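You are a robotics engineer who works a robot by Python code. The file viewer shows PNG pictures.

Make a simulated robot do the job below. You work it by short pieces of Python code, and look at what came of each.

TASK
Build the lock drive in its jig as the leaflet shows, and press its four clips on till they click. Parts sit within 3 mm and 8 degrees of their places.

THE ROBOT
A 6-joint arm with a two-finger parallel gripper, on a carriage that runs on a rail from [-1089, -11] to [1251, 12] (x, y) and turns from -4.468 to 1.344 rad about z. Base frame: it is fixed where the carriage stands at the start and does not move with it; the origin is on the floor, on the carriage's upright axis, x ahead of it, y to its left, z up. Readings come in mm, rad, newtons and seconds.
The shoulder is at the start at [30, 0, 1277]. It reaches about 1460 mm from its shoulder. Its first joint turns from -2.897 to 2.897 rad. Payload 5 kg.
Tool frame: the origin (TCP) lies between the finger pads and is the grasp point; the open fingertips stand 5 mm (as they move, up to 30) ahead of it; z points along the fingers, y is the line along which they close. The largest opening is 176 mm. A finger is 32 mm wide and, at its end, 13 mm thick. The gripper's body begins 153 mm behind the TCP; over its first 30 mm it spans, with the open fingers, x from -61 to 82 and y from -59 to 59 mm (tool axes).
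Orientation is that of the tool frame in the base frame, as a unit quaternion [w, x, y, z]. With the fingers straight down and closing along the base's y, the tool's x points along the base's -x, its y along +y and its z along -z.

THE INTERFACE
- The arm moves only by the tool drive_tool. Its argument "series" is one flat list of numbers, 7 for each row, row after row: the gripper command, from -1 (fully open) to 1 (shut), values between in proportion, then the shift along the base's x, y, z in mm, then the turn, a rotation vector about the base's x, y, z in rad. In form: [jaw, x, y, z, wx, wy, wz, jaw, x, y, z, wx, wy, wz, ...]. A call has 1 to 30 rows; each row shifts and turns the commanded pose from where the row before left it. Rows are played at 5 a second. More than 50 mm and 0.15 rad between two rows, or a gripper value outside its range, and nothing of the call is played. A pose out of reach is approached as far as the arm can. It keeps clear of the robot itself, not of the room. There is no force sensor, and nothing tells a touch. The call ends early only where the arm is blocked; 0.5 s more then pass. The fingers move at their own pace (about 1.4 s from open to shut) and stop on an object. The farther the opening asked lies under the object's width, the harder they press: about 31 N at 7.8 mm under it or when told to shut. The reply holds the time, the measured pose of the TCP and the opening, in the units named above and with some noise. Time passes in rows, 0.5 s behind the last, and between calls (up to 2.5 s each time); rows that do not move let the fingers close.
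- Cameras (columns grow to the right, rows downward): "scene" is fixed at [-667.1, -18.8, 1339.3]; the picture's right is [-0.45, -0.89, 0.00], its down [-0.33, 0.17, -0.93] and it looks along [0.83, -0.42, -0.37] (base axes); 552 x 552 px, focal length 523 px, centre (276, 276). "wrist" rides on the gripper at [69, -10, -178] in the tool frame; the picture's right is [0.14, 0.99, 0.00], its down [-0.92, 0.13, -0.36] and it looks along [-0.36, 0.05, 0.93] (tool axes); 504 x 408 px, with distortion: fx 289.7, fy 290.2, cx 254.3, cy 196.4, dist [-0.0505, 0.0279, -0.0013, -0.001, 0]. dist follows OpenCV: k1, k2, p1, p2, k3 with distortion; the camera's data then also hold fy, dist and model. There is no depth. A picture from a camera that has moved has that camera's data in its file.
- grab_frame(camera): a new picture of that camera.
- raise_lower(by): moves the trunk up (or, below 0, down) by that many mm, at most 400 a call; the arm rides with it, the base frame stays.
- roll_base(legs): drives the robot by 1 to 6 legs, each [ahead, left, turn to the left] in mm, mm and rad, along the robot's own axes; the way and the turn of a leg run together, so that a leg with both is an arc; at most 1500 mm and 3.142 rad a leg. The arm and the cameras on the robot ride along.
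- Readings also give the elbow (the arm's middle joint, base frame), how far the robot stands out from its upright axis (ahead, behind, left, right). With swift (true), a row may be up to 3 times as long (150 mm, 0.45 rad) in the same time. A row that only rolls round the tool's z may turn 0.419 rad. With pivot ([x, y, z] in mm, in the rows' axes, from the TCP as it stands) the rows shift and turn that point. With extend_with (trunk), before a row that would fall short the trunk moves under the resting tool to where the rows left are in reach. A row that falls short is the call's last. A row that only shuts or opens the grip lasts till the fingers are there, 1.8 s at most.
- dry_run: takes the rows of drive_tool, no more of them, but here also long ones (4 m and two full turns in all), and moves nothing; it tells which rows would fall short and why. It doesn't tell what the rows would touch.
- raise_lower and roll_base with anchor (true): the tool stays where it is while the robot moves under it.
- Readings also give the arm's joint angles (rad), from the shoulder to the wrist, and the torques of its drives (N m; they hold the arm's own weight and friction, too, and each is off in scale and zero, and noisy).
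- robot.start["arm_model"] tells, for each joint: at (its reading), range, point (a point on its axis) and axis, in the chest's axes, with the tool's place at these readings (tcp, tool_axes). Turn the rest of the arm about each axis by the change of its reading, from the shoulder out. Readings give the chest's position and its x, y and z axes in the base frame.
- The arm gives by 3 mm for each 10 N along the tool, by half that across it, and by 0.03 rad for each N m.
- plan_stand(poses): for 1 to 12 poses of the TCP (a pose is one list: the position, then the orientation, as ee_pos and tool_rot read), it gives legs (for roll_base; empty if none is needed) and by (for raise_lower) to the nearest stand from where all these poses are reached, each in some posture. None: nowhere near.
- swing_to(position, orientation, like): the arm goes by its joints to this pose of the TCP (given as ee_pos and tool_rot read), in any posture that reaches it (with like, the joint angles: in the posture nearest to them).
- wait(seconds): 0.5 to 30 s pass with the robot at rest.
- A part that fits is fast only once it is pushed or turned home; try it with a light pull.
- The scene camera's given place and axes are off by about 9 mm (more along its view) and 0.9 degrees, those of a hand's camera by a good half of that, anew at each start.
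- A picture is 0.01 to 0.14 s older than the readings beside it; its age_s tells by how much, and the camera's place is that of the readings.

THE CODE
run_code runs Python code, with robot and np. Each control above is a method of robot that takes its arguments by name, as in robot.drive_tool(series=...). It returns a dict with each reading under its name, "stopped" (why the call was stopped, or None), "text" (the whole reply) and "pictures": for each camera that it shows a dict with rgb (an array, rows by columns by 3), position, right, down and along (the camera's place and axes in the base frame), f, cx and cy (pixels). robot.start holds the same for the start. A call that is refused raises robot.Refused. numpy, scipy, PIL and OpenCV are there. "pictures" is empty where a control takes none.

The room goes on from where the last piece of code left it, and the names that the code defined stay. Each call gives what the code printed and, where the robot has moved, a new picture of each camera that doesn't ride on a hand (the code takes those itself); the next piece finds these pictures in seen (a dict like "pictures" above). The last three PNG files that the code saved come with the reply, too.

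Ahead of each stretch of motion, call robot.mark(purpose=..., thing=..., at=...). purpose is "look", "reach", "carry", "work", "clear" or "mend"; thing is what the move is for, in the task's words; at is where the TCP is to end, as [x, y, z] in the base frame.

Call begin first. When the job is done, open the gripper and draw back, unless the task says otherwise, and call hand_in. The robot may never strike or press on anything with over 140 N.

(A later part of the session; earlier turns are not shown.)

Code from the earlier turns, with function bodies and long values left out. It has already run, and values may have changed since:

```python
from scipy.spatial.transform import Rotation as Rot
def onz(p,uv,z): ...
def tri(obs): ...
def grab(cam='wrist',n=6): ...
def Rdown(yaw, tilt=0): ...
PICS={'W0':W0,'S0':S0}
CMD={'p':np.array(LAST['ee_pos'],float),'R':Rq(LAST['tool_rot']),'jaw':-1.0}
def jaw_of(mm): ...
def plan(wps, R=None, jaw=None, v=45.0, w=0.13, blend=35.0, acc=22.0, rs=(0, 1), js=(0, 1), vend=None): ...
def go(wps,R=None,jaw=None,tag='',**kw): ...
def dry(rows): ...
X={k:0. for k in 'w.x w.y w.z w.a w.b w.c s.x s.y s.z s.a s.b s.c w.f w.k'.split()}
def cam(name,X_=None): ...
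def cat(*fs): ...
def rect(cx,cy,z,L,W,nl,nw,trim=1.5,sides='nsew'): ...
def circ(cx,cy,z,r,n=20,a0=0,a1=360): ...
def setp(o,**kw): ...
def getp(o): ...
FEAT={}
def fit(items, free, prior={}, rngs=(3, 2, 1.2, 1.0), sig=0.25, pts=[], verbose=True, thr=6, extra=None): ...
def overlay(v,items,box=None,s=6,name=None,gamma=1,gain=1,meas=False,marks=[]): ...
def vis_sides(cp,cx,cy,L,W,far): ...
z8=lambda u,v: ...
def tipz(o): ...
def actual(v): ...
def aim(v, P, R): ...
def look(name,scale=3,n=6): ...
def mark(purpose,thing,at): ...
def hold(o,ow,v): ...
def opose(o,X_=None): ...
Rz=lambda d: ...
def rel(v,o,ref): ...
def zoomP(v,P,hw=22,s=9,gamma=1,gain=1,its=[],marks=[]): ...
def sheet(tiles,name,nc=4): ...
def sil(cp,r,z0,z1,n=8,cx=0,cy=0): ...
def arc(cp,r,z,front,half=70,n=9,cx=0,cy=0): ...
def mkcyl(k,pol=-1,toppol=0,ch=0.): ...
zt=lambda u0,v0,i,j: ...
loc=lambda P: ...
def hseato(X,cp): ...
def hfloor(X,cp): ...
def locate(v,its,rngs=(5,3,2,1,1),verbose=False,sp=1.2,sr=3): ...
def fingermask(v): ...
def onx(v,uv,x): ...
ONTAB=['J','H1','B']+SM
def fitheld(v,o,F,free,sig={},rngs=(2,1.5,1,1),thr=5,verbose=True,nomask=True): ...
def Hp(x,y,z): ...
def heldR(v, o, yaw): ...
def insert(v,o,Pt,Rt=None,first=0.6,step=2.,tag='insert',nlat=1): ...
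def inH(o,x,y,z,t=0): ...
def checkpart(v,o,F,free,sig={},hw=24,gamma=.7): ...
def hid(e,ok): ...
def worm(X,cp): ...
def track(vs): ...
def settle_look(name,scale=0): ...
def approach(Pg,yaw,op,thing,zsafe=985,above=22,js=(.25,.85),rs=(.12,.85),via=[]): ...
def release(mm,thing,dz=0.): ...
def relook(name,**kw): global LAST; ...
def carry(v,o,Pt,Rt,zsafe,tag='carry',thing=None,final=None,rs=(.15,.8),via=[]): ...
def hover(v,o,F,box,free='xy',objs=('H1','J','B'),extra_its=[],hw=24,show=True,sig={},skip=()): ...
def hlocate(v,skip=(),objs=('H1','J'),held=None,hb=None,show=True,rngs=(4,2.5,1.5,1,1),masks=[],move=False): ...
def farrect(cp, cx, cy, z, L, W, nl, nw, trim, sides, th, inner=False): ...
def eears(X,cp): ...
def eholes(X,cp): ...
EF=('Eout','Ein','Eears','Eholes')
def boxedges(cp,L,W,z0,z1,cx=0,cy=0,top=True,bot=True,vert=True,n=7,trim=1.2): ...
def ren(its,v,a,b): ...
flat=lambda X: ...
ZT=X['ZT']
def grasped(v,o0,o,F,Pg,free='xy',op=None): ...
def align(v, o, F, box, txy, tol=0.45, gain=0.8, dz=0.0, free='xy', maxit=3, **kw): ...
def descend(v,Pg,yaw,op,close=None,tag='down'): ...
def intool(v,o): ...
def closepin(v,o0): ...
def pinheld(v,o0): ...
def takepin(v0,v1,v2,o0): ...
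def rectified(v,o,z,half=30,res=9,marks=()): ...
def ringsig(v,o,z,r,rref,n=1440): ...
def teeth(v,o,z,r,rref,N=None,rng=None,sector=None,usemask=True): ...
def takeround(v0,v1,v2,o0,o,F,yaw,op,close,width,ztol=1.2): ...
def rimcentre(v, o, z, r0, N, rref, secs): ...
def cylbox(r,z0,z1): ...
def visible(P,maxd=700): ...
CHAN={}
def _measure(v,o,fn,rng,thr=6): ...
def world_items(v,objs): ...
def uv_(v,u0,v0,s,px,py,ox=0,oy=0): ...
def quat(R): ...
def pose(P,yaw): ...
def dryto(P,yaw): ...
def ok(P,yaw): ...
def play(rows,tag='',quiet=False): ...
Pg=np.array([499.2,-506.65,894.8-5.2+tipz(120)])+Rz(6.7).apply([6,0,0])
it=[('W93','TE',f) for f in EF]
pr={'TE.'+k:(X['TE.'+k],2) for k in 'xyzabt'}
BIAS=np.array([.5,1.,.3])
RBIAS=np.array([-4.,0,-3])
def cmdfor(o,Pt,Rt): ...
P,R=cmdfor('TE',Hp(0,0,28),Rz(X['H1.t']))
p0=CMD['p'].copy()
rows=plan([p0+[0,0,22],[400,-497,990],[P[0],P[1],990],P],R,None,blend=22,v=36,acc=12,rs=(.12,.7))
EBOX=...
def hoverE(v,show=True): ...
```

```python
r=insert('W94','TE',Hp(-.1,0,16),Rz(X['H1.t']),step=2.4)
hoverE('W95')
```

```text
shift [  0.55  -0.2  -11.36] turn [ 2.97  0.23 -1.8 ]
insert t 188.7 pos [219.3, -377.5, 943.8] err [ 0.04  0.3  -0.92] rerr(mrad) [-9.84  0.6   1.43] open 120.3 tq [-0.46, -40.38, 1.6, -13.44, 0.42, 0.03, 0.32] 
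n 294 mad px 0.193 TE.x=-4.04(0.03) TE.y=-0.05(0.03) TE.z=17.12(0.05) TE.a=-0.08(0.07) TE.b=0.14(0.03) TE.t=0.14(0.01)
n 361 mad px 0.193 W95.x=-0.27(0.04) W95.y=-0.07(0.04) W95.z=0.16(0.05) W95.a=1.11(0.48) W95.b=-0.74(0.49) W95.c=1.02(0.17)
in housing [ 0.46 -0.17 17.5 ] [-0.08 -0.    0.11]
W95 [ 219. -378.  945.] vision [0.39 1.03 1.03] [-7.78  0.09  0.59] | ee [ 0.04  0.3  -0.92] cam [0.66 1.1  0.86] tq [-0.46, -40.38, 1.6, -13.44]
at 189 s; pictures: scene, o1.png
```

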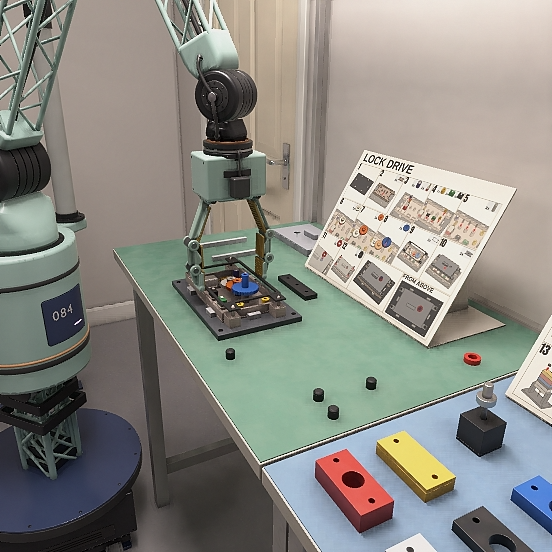

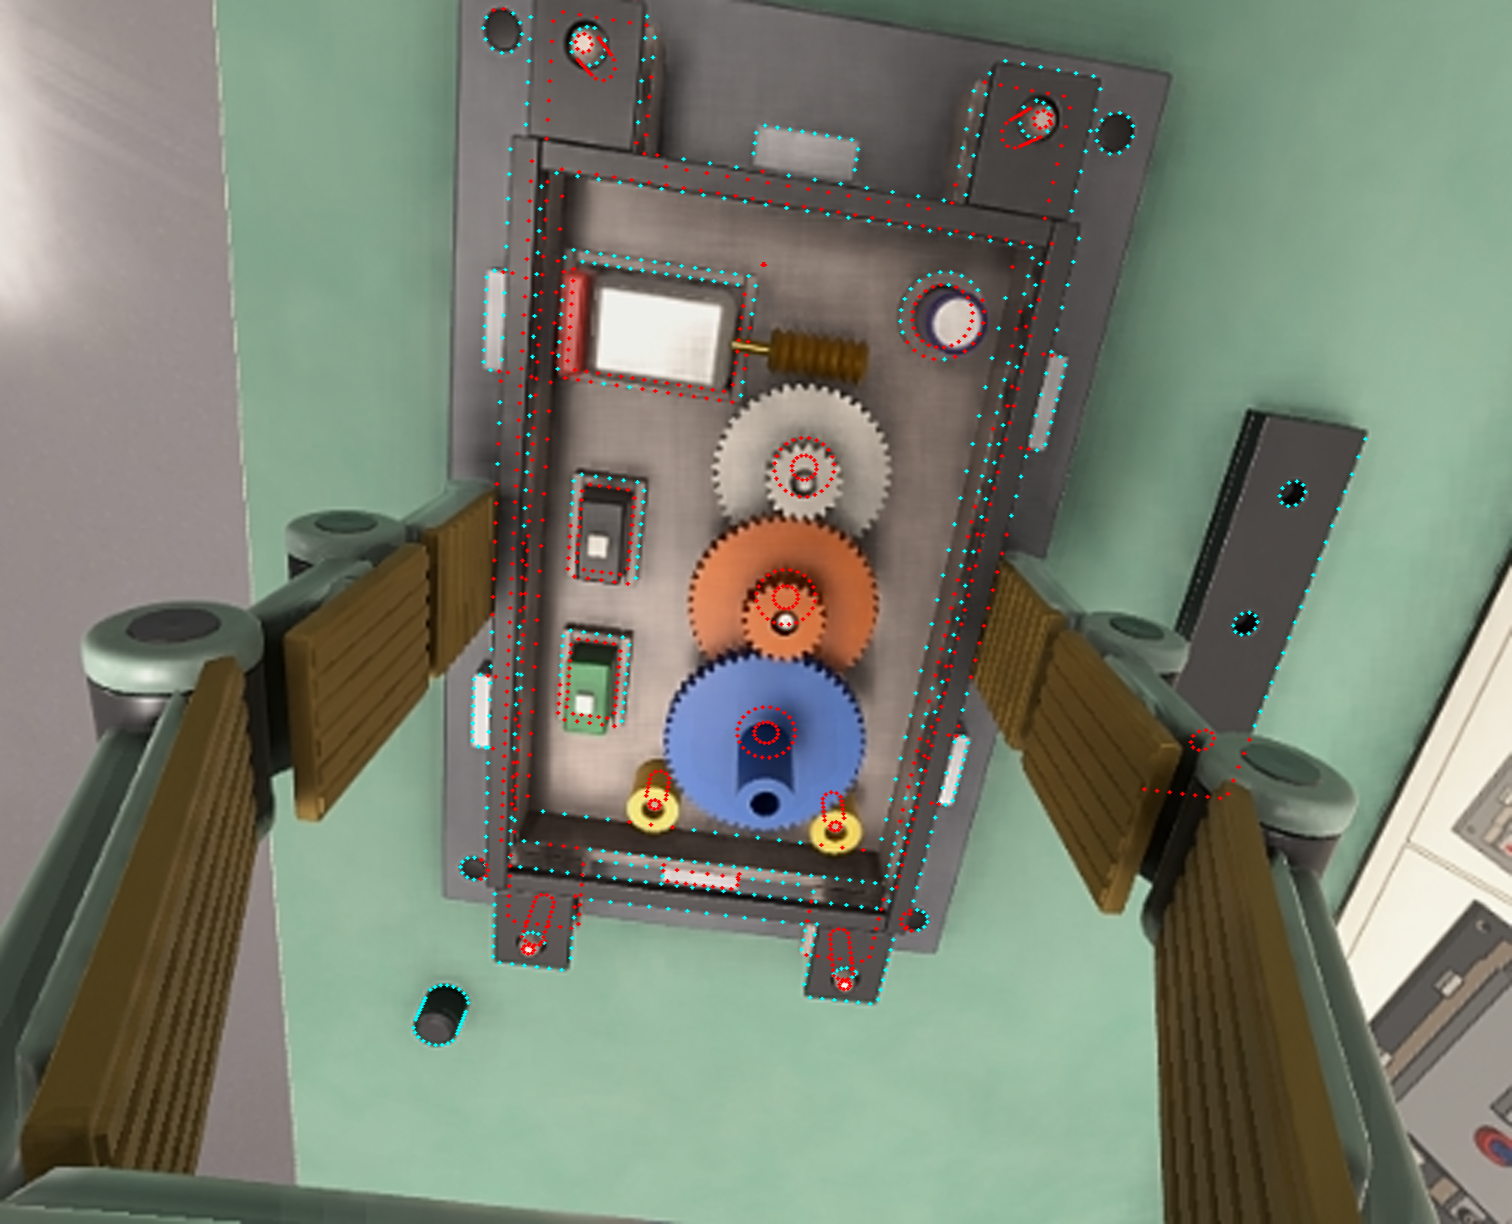

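```python
r=insert('W95','TE',Hp(0.1,0,6.6),step=2.6)
hoverE('W96',False)
release(133,'gasket')
look('W97',0)
inH('E1',0,0,2.95,0)
it2=hlocate('W97',objs=('J','B','L1'),masks=[('E1',EBOX)],show=False)
it=[('W97','E1',f) for f in EF];pr={'E1.'+k:(X['E1.'+k],s) for k,s in zip('xyzabt',(2,2,3,2,2,1))}
fit(it,list(pr),pr,rngs=(2,1.5,1,1));print('gasket in housing',*rel('W97','E1','H1'))
overlay('W97',it+it2,box=(0,504,0,408),s=3,name='o1.png');
```

```text
shift [ -0.36   0.17 -10.9 ] turn [ 0. -0.  0.]
insert t 189.9 pos [217.9, -377.4, 934.9] err [-0.99  0.24  1.07] rerr(mrad) [-9.84  0.6   1.43] open 120.3 tq [-0.06, -40.07, 1.86, -13.38, 0.5, 0.1, 0.25] 
n 287 mad px 0.190 TE.x=-4.08(0.03) TE.y=0.00(0.03) TE.z=17.04(0.05) TE.a=-0.01(0.08) TE.b=0.14(0.03) TE.t=0.14(0.01)
n 293 mad px 0.181 W96.x=0.91(0.03) W96.y=0.46(0.03) W96.z=1.07(0.05) W96.a=1.53(0.46) W96.b=-0.84(0.47) W96.c=-1.02(0.17)
in housing [0.26 0.11 7.48] [-0.07 -0.02  0.11]
W96 [ 219. -378.  934.] vision [0.59 1.21 1.84] [-8.75 -0.17  0.54] | ee [-0.99  0.24  1.07] cam [-0.32  0.75  0.77] tq [-0.06, -40.07, 1.86, -13.38]
release t 190.7 pos [217.8, -377.4, 934.4] err [-1.09  0.24  0.57] rerr(mrad) [-9.84  0.6   1.43] open 132.8 tq [-0.79, -41.16, 2.02, -13.24, 0.39, -0.02, 0.21] 
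n 192 mad px 0.143 W97.x=0.85(0.04) W97.y=0.51(0.04) W97.z=1.03(0.05) W97.a=1.06(0.52) W97.b=-1.15(0.50) W97.c=-0.65(0.18)
n 312 mad px 0.173 E1.x=215.19(0.03) E1.y=-376.59(0.03) E1.z=915.40(0.05) E1.a=0.06(0.09) E1.b=-0.19(0.03) E1.t=0.83(0.01)
gasket in housing [0.01 0.   4.27] [ 0.06 -0.19  0.16]
at 191 s; pictures: scene, o1.png
```

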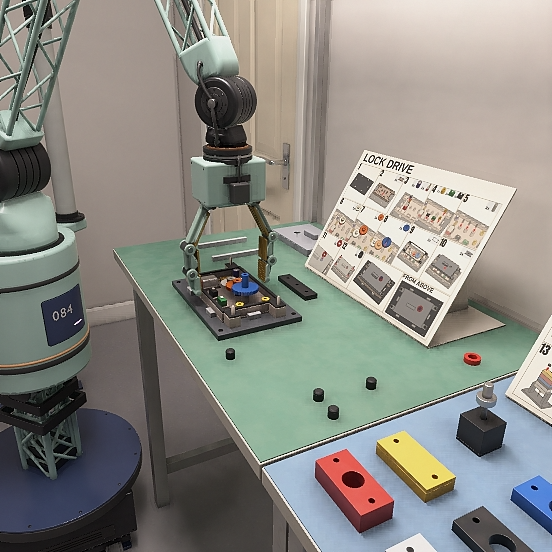

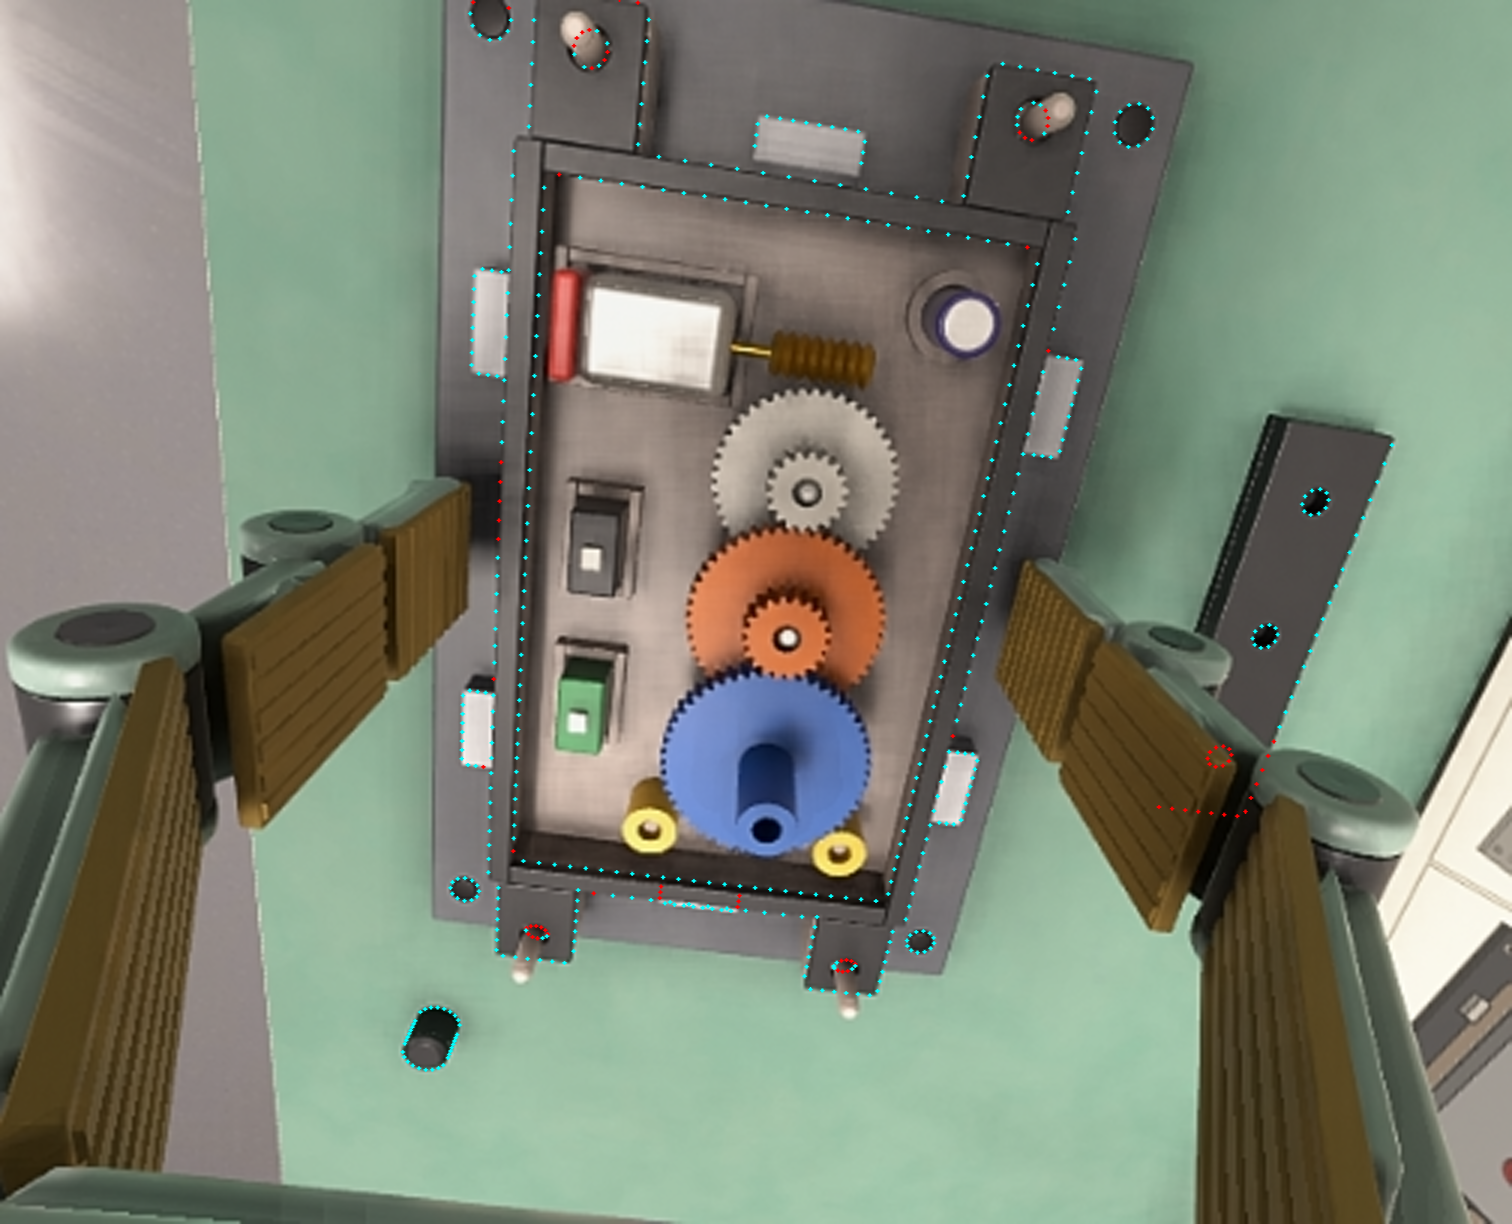

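```python
print(rel('W97','M1','H1'))
sheet([zoomP(v,[500,-705,895],70,6) for v in ['W90','W91','W92','W93']],'a.png',2)
```

```text
(array([ 58.89,  29.11, -15.83]), array([ 0.  ,  0.  , 89.88]))
at 191 s; pictures: a.png
```

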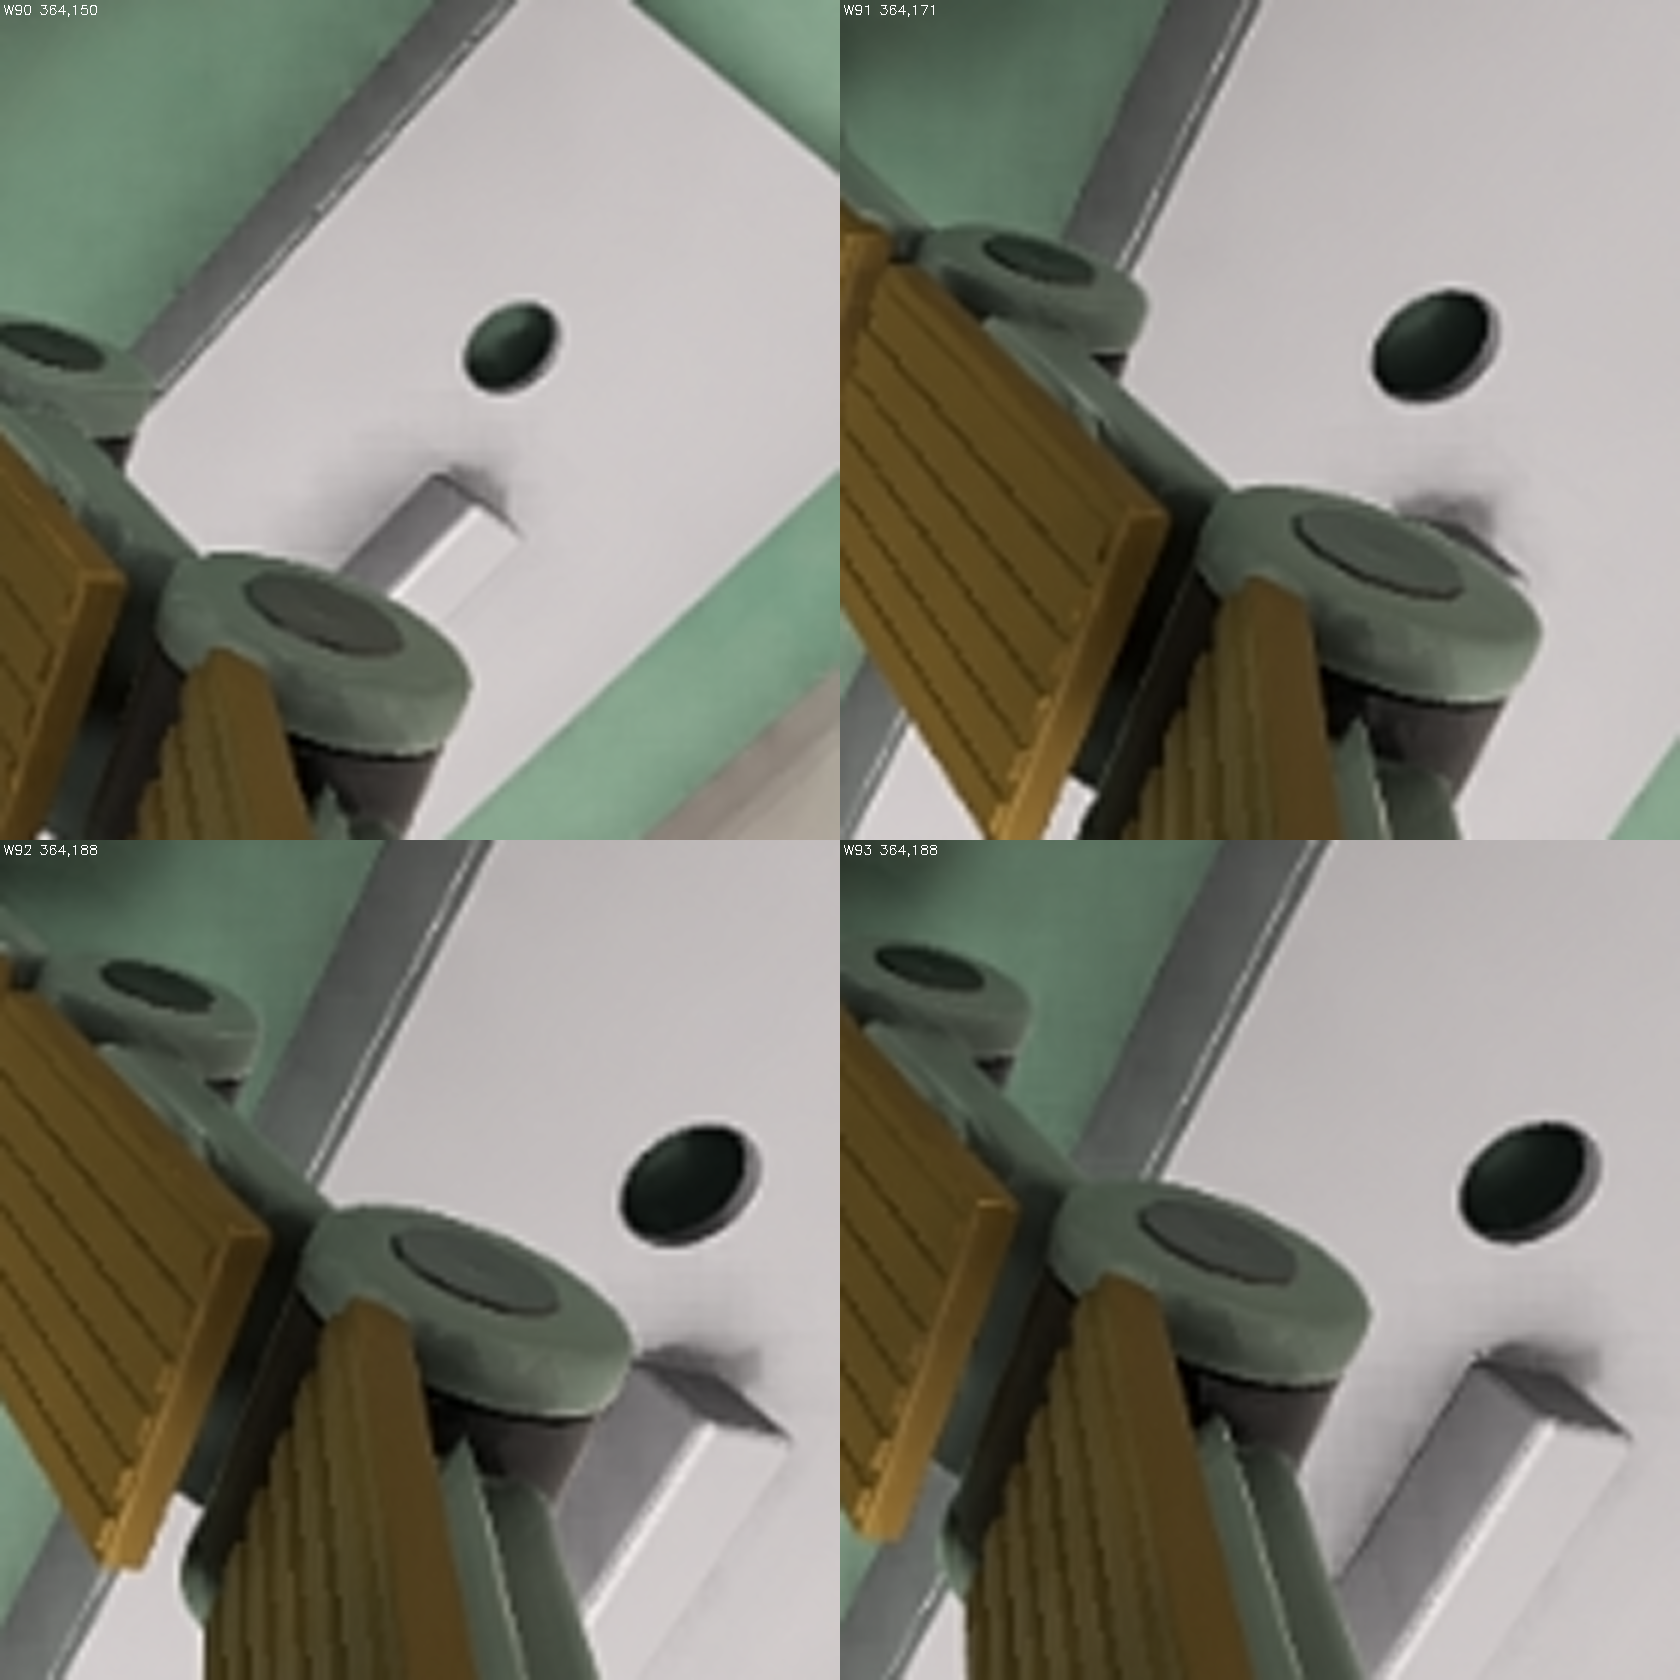

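```python
b=onz(cam('W93'),uv_('W93',364,188,6,1475,1358,840,840),900);print('rib foot',b)
t1,e=tri([(cam('W93'),uv_('W93',364,188,6,1550,1420,840,840)),(cam('W90'),uv_('W90',364,150,6,475,503)),(cam('W2'),uv_('W2',344,171,5,728,368))]);print(t1,e)
t2,e=tri([(cam('W93'),uv_('W93',364,188,6,1632,1440,840,840)),(cam('W90'),uv_('W90',364,150,6,524,537)),(cam('W2'),uv_('W2',344,171,5,753,402))]);print(t2,e)
setp('D0',x=471.6,y=-702,z=ZT-.5,t=.9,a=0,b=0)
setp('D',L=190,W=120,h=21,et=4,ex=122,e0=35,e1=57,hr=3.6,px=113,py=46,hx=39,hy=12,R=8.5,rx=0,ry=0,rl=44,rw=12,rh=14)
FEAT['Dtop']=(lambda X,cp:rect(0,0,X['D.h'],X['D.L'],X['D.W'],36,24,3),1)
FEAT['Dhole']=(lambda X,cp:circ(X['D.hx'],X['D.hy'],X['D.h'],X['D.R'],24),-1)
def dears(X,cp):
    L=X['D.ex']-X['D.L']/2-8
    return cat(*[rect(a*(X['D.ex']-L/2),b*(X['D.e0']+X['D.e1'])/2,X['D.et'],L,X['D.e1']-X['D.e0'],6,6,2,'ns'+('e' if a>0 else 'w')) for a in(-1,1) for b in(-1,1)])
FEAT['Dears']=(dears,1)
FEAT['Deh']=(lambda X,cp:cat(*[circ(a*X['D.px'],b*X['D.py'],X['D.et'],X['D.hr'],12) for a in(-1,1) for b in(-1,1)]),-1)
def drib(X,cp):
    near=vis_sides(cp,X['D.rx'],X['D.ry'],X['D.rl'],X['D.rw'],False)
    return cat(*[hid(rect(X['D.rx'],X['D.ry'],X['D.h']+X['D.rh'],X['D.rl'],X['D.rw'],14,5,1.5,k),k in near) for k in 'nsew'])
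FEAT['Drib']=(drib,1)
def dribf(X,cp):
    near=vis_sides(cp,X['D.rx'],X['D.ry'],X['D.rl'],X['D.rw'],False)
    return cat(*[hid(rect(X['D.rx'],X['D.ry'],X['D.h'],X['D.rl'],X['D.rw'],14,5,1.5,k),k in near) for k in 'nsew'])
FEAT['Dribf']=(dribf,-1)
DF=('Dtop','Dhole','Dears','Deh','Drib','Dribf')
for f in('Dtop','Dears'): CHAN[f]=(.5,0,.5)
vs=['W1','W2','W25','W90','W91','W93']
it=[(v,'D0',f) for v in vs for f in DF[:4]]
sd=fit(it,['D0.x','D0.y','D0.t','D.h','D.et'],{},rngs=(4,3,2,1.5))
sd=fit(it,['D0.x','D0.y','D0.t','D.h','D.et','D.L','D.W','D.hx','D.hy','D.R','D.hr','D.ex','D.e0','D.e1','D.px','D.py'],{},rngs=(1.5,1,1))
it=[(v,'D0',f) for v in vs for f in DF]
sheet([zoomP(v,[472,-705,895],110,3,its=it) for v in vs],'a.png',3)
```

```text
rib foot [ 485.22 -695.75  900.  ]
[ 484.96 -696.4   912.02] [array([-1.1, -0.5]), array([ 0. , -0.1]), array([0.5, 0.5])]
[ 485.16 -708.44  912.89] [array([ 0.1, -0.1]), array([-0.2, -0. ]), array([0.1, 0.1])]
n 793 mad px 0.181 D0.x=471.60(0.02) D0.y=-703.11(0.03) D0.t=0.79(0.01) D.h=19.03(0.04) D.et=5.92(0.04)
n 796 mad px 0.135 D0.x=471.63(0.02) D0.y=-703.11(0.05) D0.t=0.78(0.01) D.h=19.06(0.05) D.et=5.89(0.05) D.L=189.93(0.06) D.W=120.01(0.08) D.hx=39.05(0.04) D.hy=12.01(0.06) D.R=8.90(0.03) D.hr=3.93(0.02) D.ex=121.95(0.03) D.e0=35.05(0.05) D.e1=56.94(0.05) D.px=113.15(0.04) D.py=45.89(0.04)
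at 191 s; pictures: a.png
```

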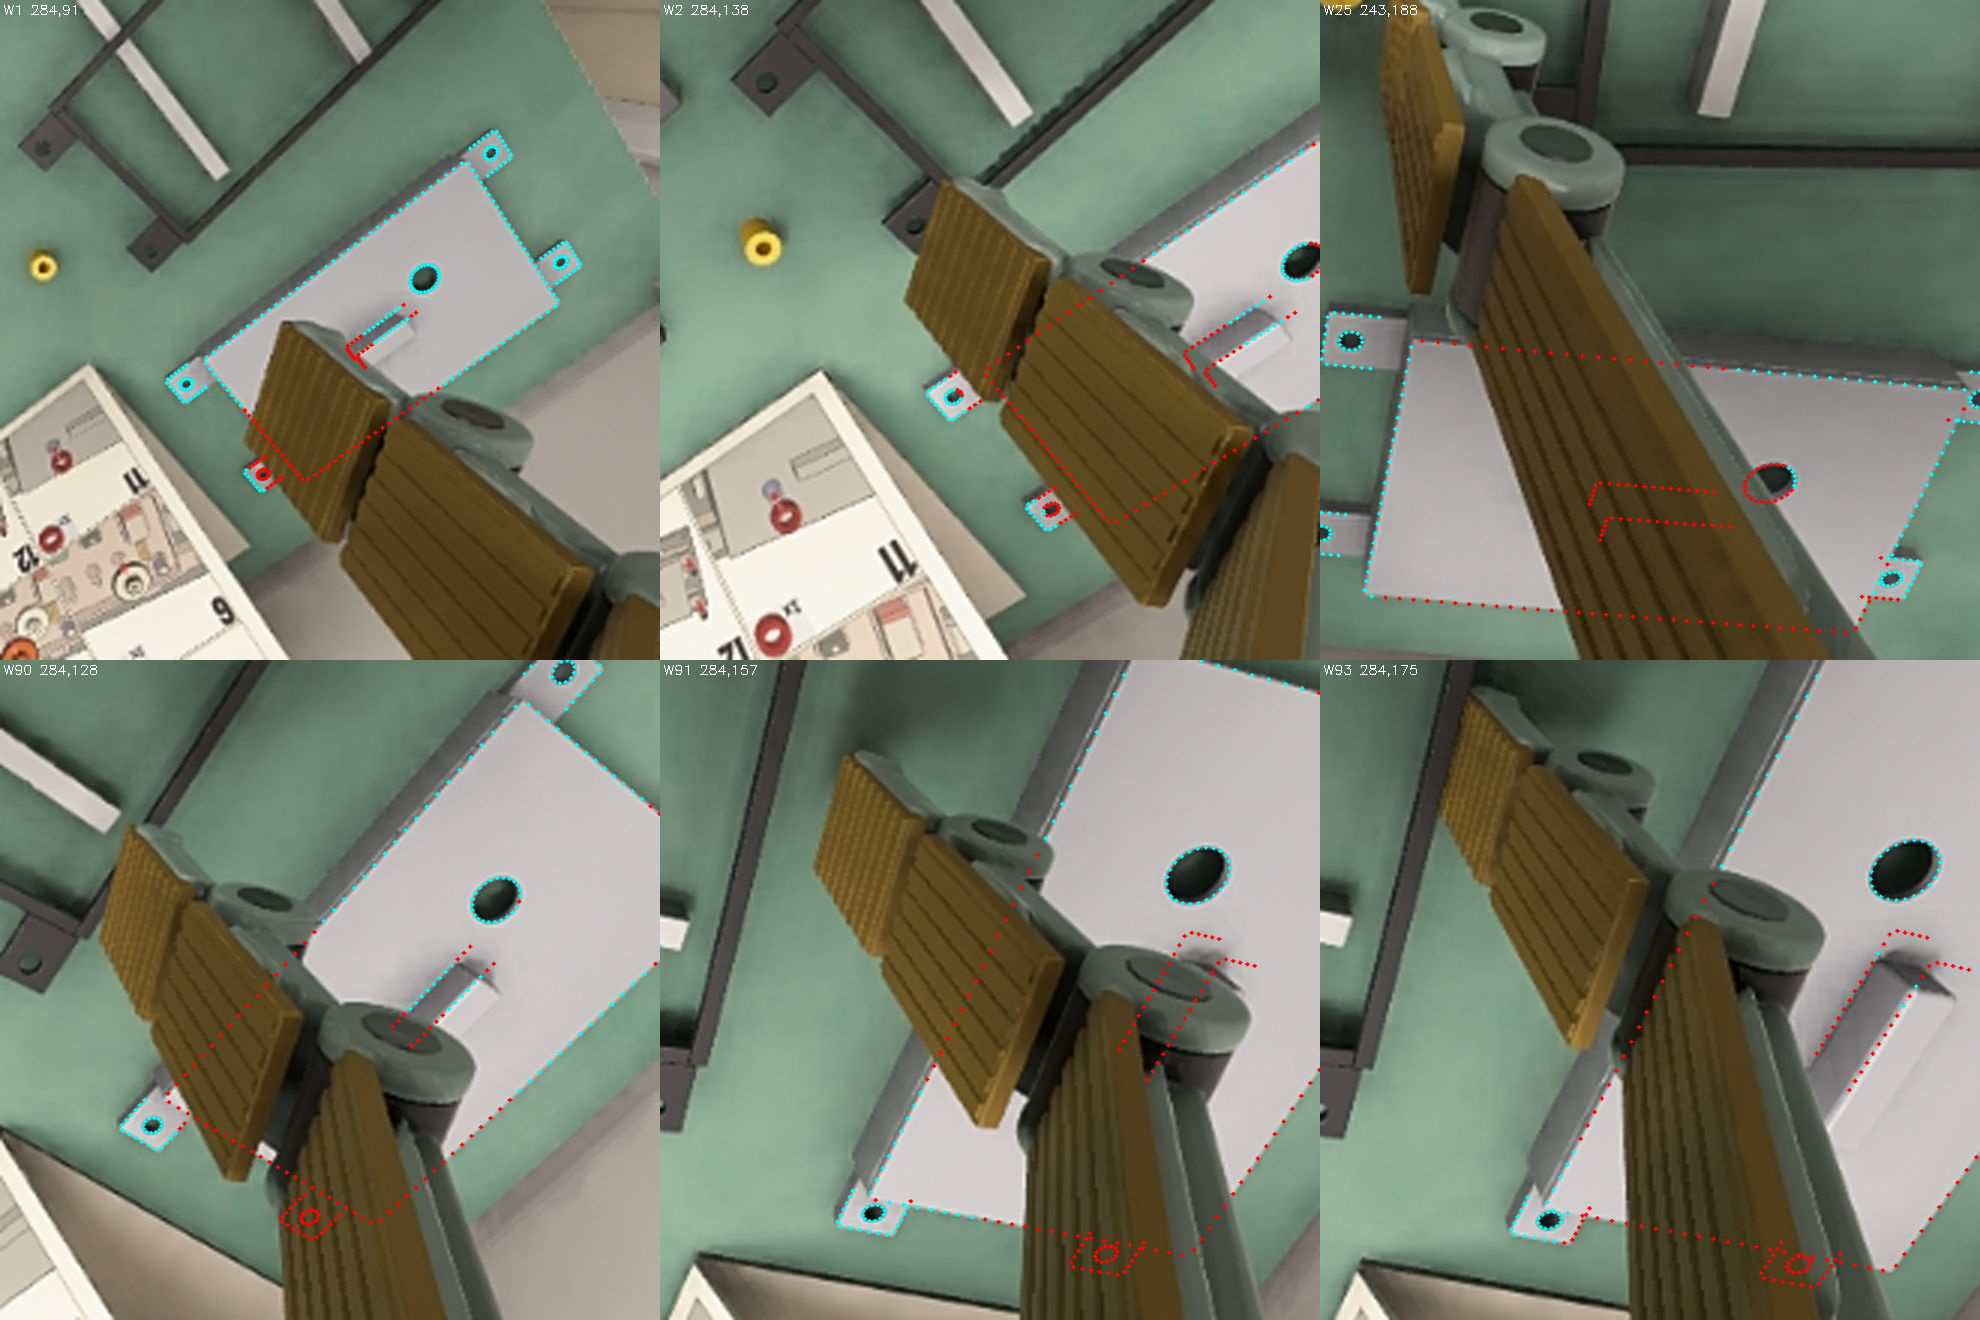

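```python
print(onz(cam('W93'),uv_('W93',284,175,3,1840,1152,1320,660),912.3)-opose('D0')[0])
setp('D',rx=-11,rl=50)
vs=['W1','W2','W90','W91','W92','W93']
it=[(v,'D0',f) for v in vs for f in DF[4:]]
sd=fit(it,['D.rx','D.ry','D.rh'],{},rngs=(2,1.5,1))
a=zoomP('W93',opose('D0')[0]+[-11,0,26],50,8,its=it)
PICS['S4']=grab('scene',12)
it=[('S4','E1',f) for f in EF[:3]]
keep={k:X[k] for k in X if k.startswith('E1.')}
sd=fit(it,['E1.z'],{},rngs=(1.5,1,1));print(X['E1.z']-X['H1.z']);X.update(keep)
b=zoomP('S4',Hp(-60,0,0),50,8,gamma=.7)
sheet([a,b],'a.png',2)
```

```text
[-41.19  -3.11  33.13]
n 59 mad px 0.191 D.rx=-11.85(0.07) D.ry=-0.31(0.09) D.rh=13.20(0.13)
n 250 mad px 0.256 E1.z=915.34(0.05)
4.214769156021248
at 191 s; pictures: a.png
```

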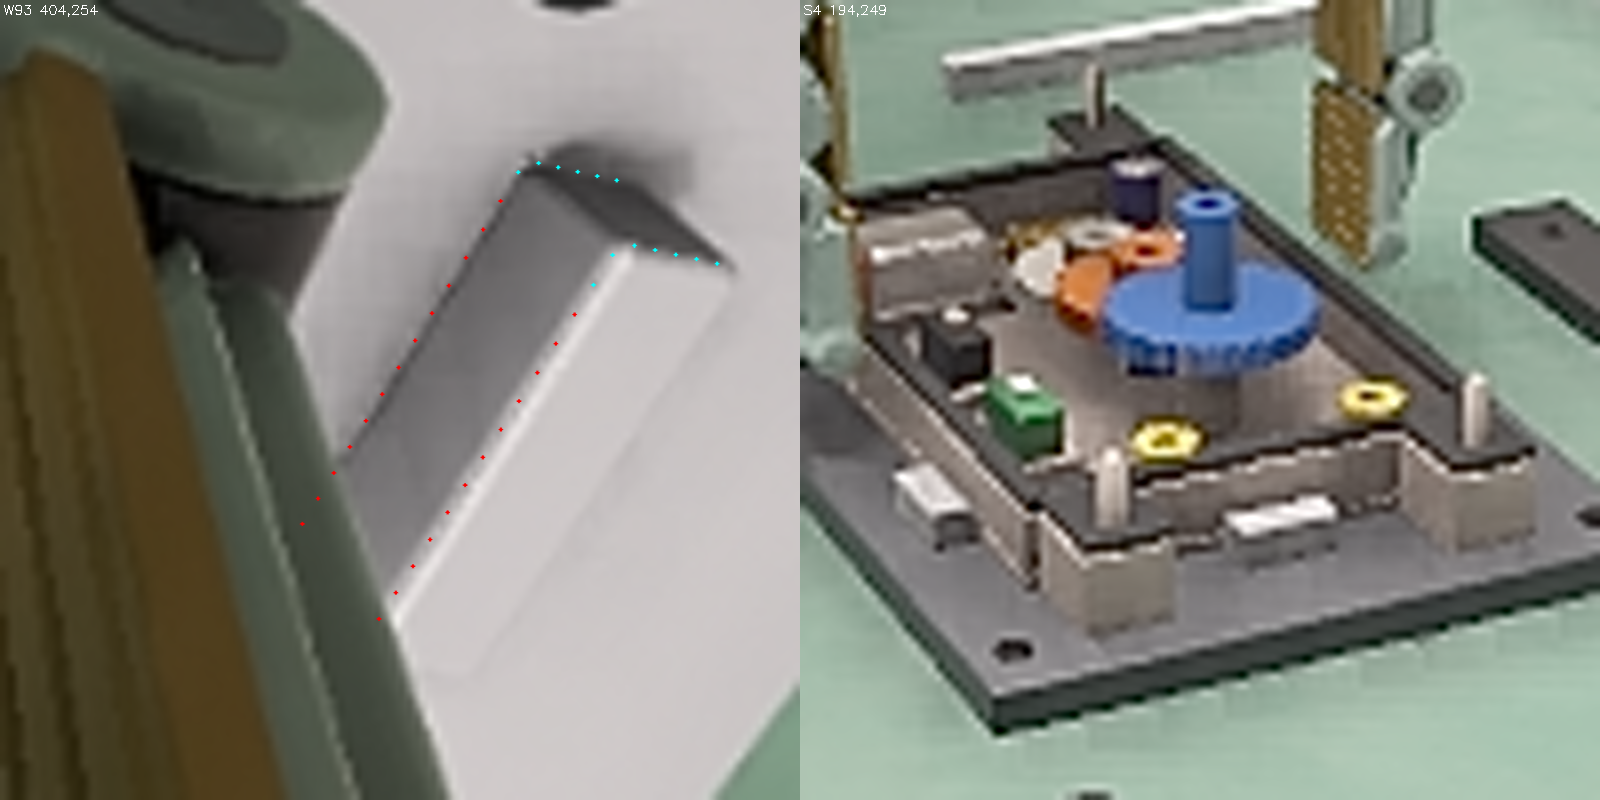

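```python
setp('D',rx=-13.9,rl=54.1,ry=0,rh=13.6)
_wi3=world_items
def world_items(v,objs):
    return _wi3(v,[o for o in objs if o not in('D0','D1','E1')])+[(v,o,f) for o in('D0','D1') if o in objs for f in DF[:4]]+([(v,'E1',f) for f in EF[:3]] if 'E1' in objs else [])
t0,R0d=opose('D0');Pg=t0+R0d@[-2.5,0,X['D.h']+3.3+tipz(12)];yawD=180+X['D0.t']
BIAS=np.array([0.,1.5,.5]);RBIAS=np.array([-7.,1,-2])
Pp=Pg+[0,0,22]-BIAS;p0=CMD['p'].copy()
rows=plan([[p0[0],p0[1],1000],[Pp[0],Pp[1],995],Pp],Rot.from_rotvec(RBIAS/1000).inv()*Rdown(yawD),jaw_of(28),blend=24,js=(.25,.85),acc=16)
print((np.cumsum(rows[:,1:4],0)+CMD['p']).round())
mark('reach','cover',Pg);play(rows,'above cover');robot.wait(seconds=.5)
look('W98',2);it=hlocate('W98',objs=('D0',),show=True);print(actual('W98')[0]-Pg);track(['W98'])
```

```text
[[ 219. -378.  943.]
 [ 219. -378.  968.]
 [ 230. -392.  999.]
 [ 257. -427.  999.]
 [ 284. -462.  999.]
 [ 310. -497.  998.]
 [ 337. -532.  998.]
 [ 364. -567.  997.]
 [ 391. -602.  997.]
 [ 417. -637.  996.]
 [ 444. -672.  995.]
 [ 467. -702.  986.]
 [ 469. -705.  961.]
 [ 469. -705.  952.]]
above cover t 194.0 pos [469.4, -703.1, 952.9] err [0.27 1.55 1.1 ] rerr(mrad) [-8.97 -3.02 -1.63] open 28.2 tq [-0.41, -51.89, 1.81, -17.04, 0.43, 0.04, 0.28] 
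n 165 mad px 0.151 W98.x=0.93(0.07) W98.y=0.48(0.13) W98.z=0.52(0.07) W98.a=1.99(1.82) W98.b=1.82(0.83) W98.c=-0.94(0.38)
[ 1.64  1.04 23.44]
W98 [ 469. -705.  952.] vision [1.64 2.54 1.94] [-4.96 -2.84 -3.75] | ee [0.27 1.55 1.1 ] cam [0.71 2.06 1.42] tq [-0.41, -51.89, 1.81, -17.04]
at 194 s; pictures: scene, W98.png, o1.png
```

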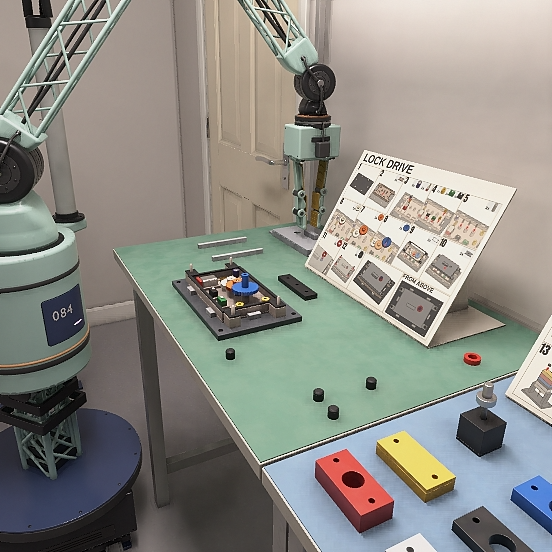

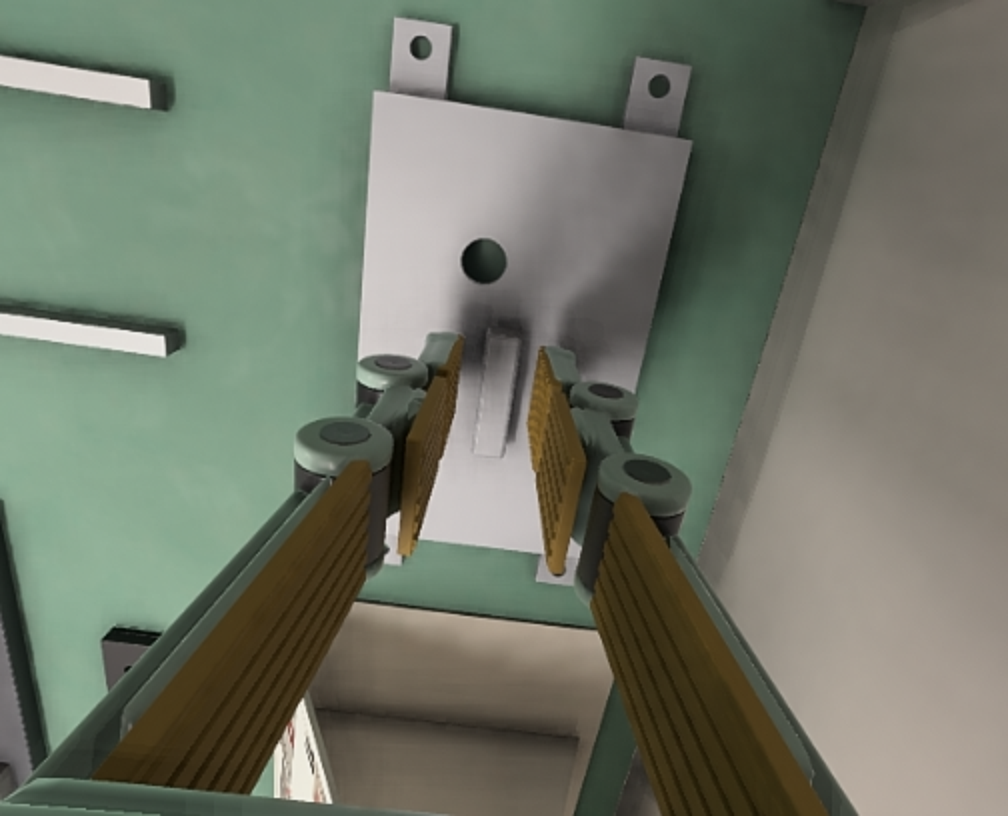

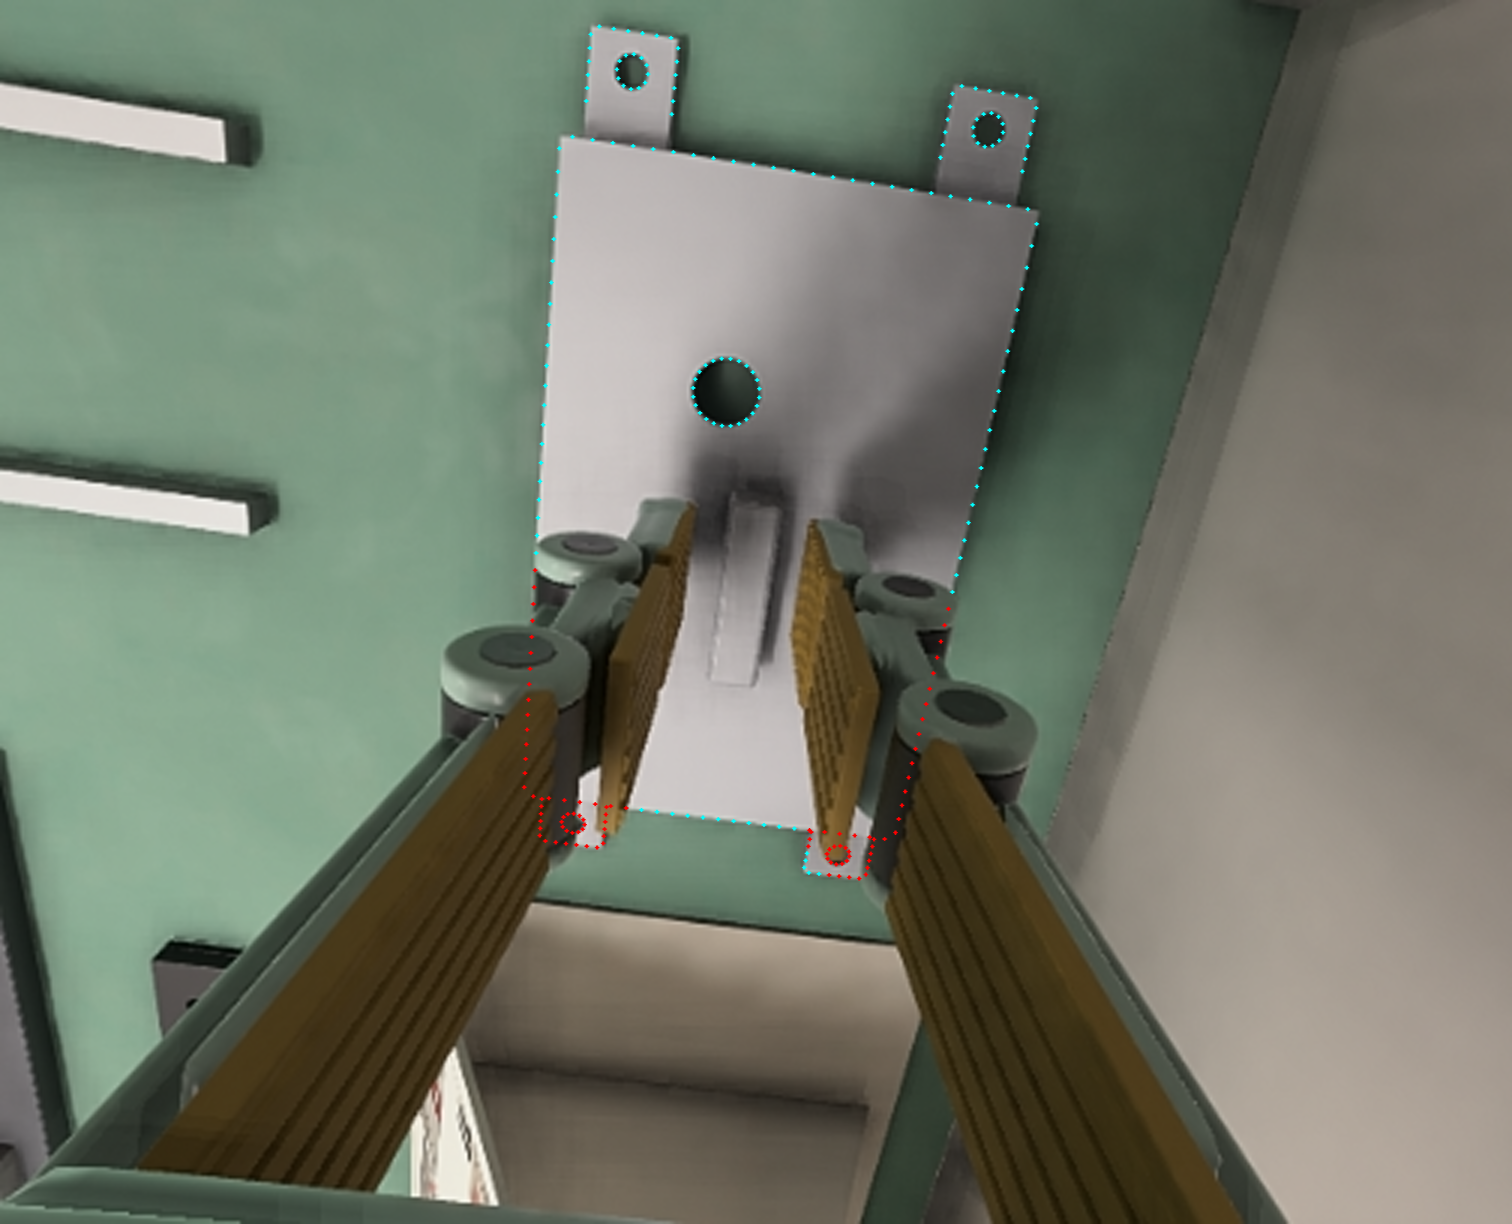

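```python
P,R=aim('W98',Pg,Rdown(yawD));print(P-CMD['p'],(R*CMD['R'].inv()).as_rotvec()*1000)
mark('reach','cover',Pg)
go([P+[0,0,9],P+[0,0,.3]],R,jaw_of(22),'down',v=12,acc=6,rs=(0,.6),js=(0,.7),blend=6)
look('W99',0);it=hlocate('W99',objs=('D0',),show=False);e=actual('W99')[0]-Pg;print(e,(actual('W99')[1]*Rdown(yawD).inv()).as_rotvec()*1000);track(['W99'])
p=intool('W99','D0');print(p)
d=cam('W99')['Rt']@np.array([0,(p[1]+.12)*.9,0]);dz=-e[2]*.8 if abs(e[2])>1.2 else 0
play([[jaw_of(16),d[0],d[1],dz,0,0,0],[jaw_of(16),0,0,0,0,0,0],[jaw_of(2),0,0,0,0,0,0]],'grip')
look('W100',2);it=hlocate('W100',objs=('D0',),show=False);print(actual('W100')[0]-Pg)
hold('TD','D0','W100');print(getp('TD'))
```

```text
[ -1.64  -1.04 -23.44] [-2.03  3.85  1.74]
down t 195.5 pos [466.8, -703.8, 929.6] err [-0.69  1.88  0.94] rerr(mrad) [-4.94 -6.86 -3.35] open 21.5 tq [-0.63, -54.17, 2.11, -16.21, 0.36, 0.0, 0.26] 
n 159 mad px 0.175 W99.x=0.34(0.05) W99.y=0.88(0.09) W99.z=0.05(0.07) W99.a=2.64(1.82) W99.b=0.83(0.79) W99.c=-0.70(0.36)
[-0.23 -0.3   0.36] [ 4.09 -3.3  -1.73]
W99 [ 467. -706.  929.] vision [1.41 2.24 2.  ] [-0.88 -6.15 -5.47] | ee [-0.69  1.88  0.94] cam [1.07 1.36 1.95] tq [-0.63, -54.17, 2.11, -16.21]
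[ 2.56 -0.09 51.49]
grip t 196.9 pos [466.8, -703.4, 929.8] err [-0.69  2.31  1.14] rerr(mrad) [-8.95 -4.9  -1.34] open 13.8 tq [-0.49, -53.1, 1.94, -16.79, 0.5, 0.1, 0.31] 
n 154 mad px 0.197 W100.x=1.29(0.05) W100.y=0.93(0.10) W100.z=-0.45(0.08) W100.a=3.81(1.85) W100.b=0.77(0.89) W100.c=-1.91(0.38)
[-0.14 -0.02  0.59]
{'x': np.float64(2.73), 'y': np.float64(-0.22), 'z': np.float64(51.71), 'a': np.float64(0.22), 'b': np.float64(-0.09), 't': np.float64(0.11)}
at 197 s; pictures: scene, W100.png
```

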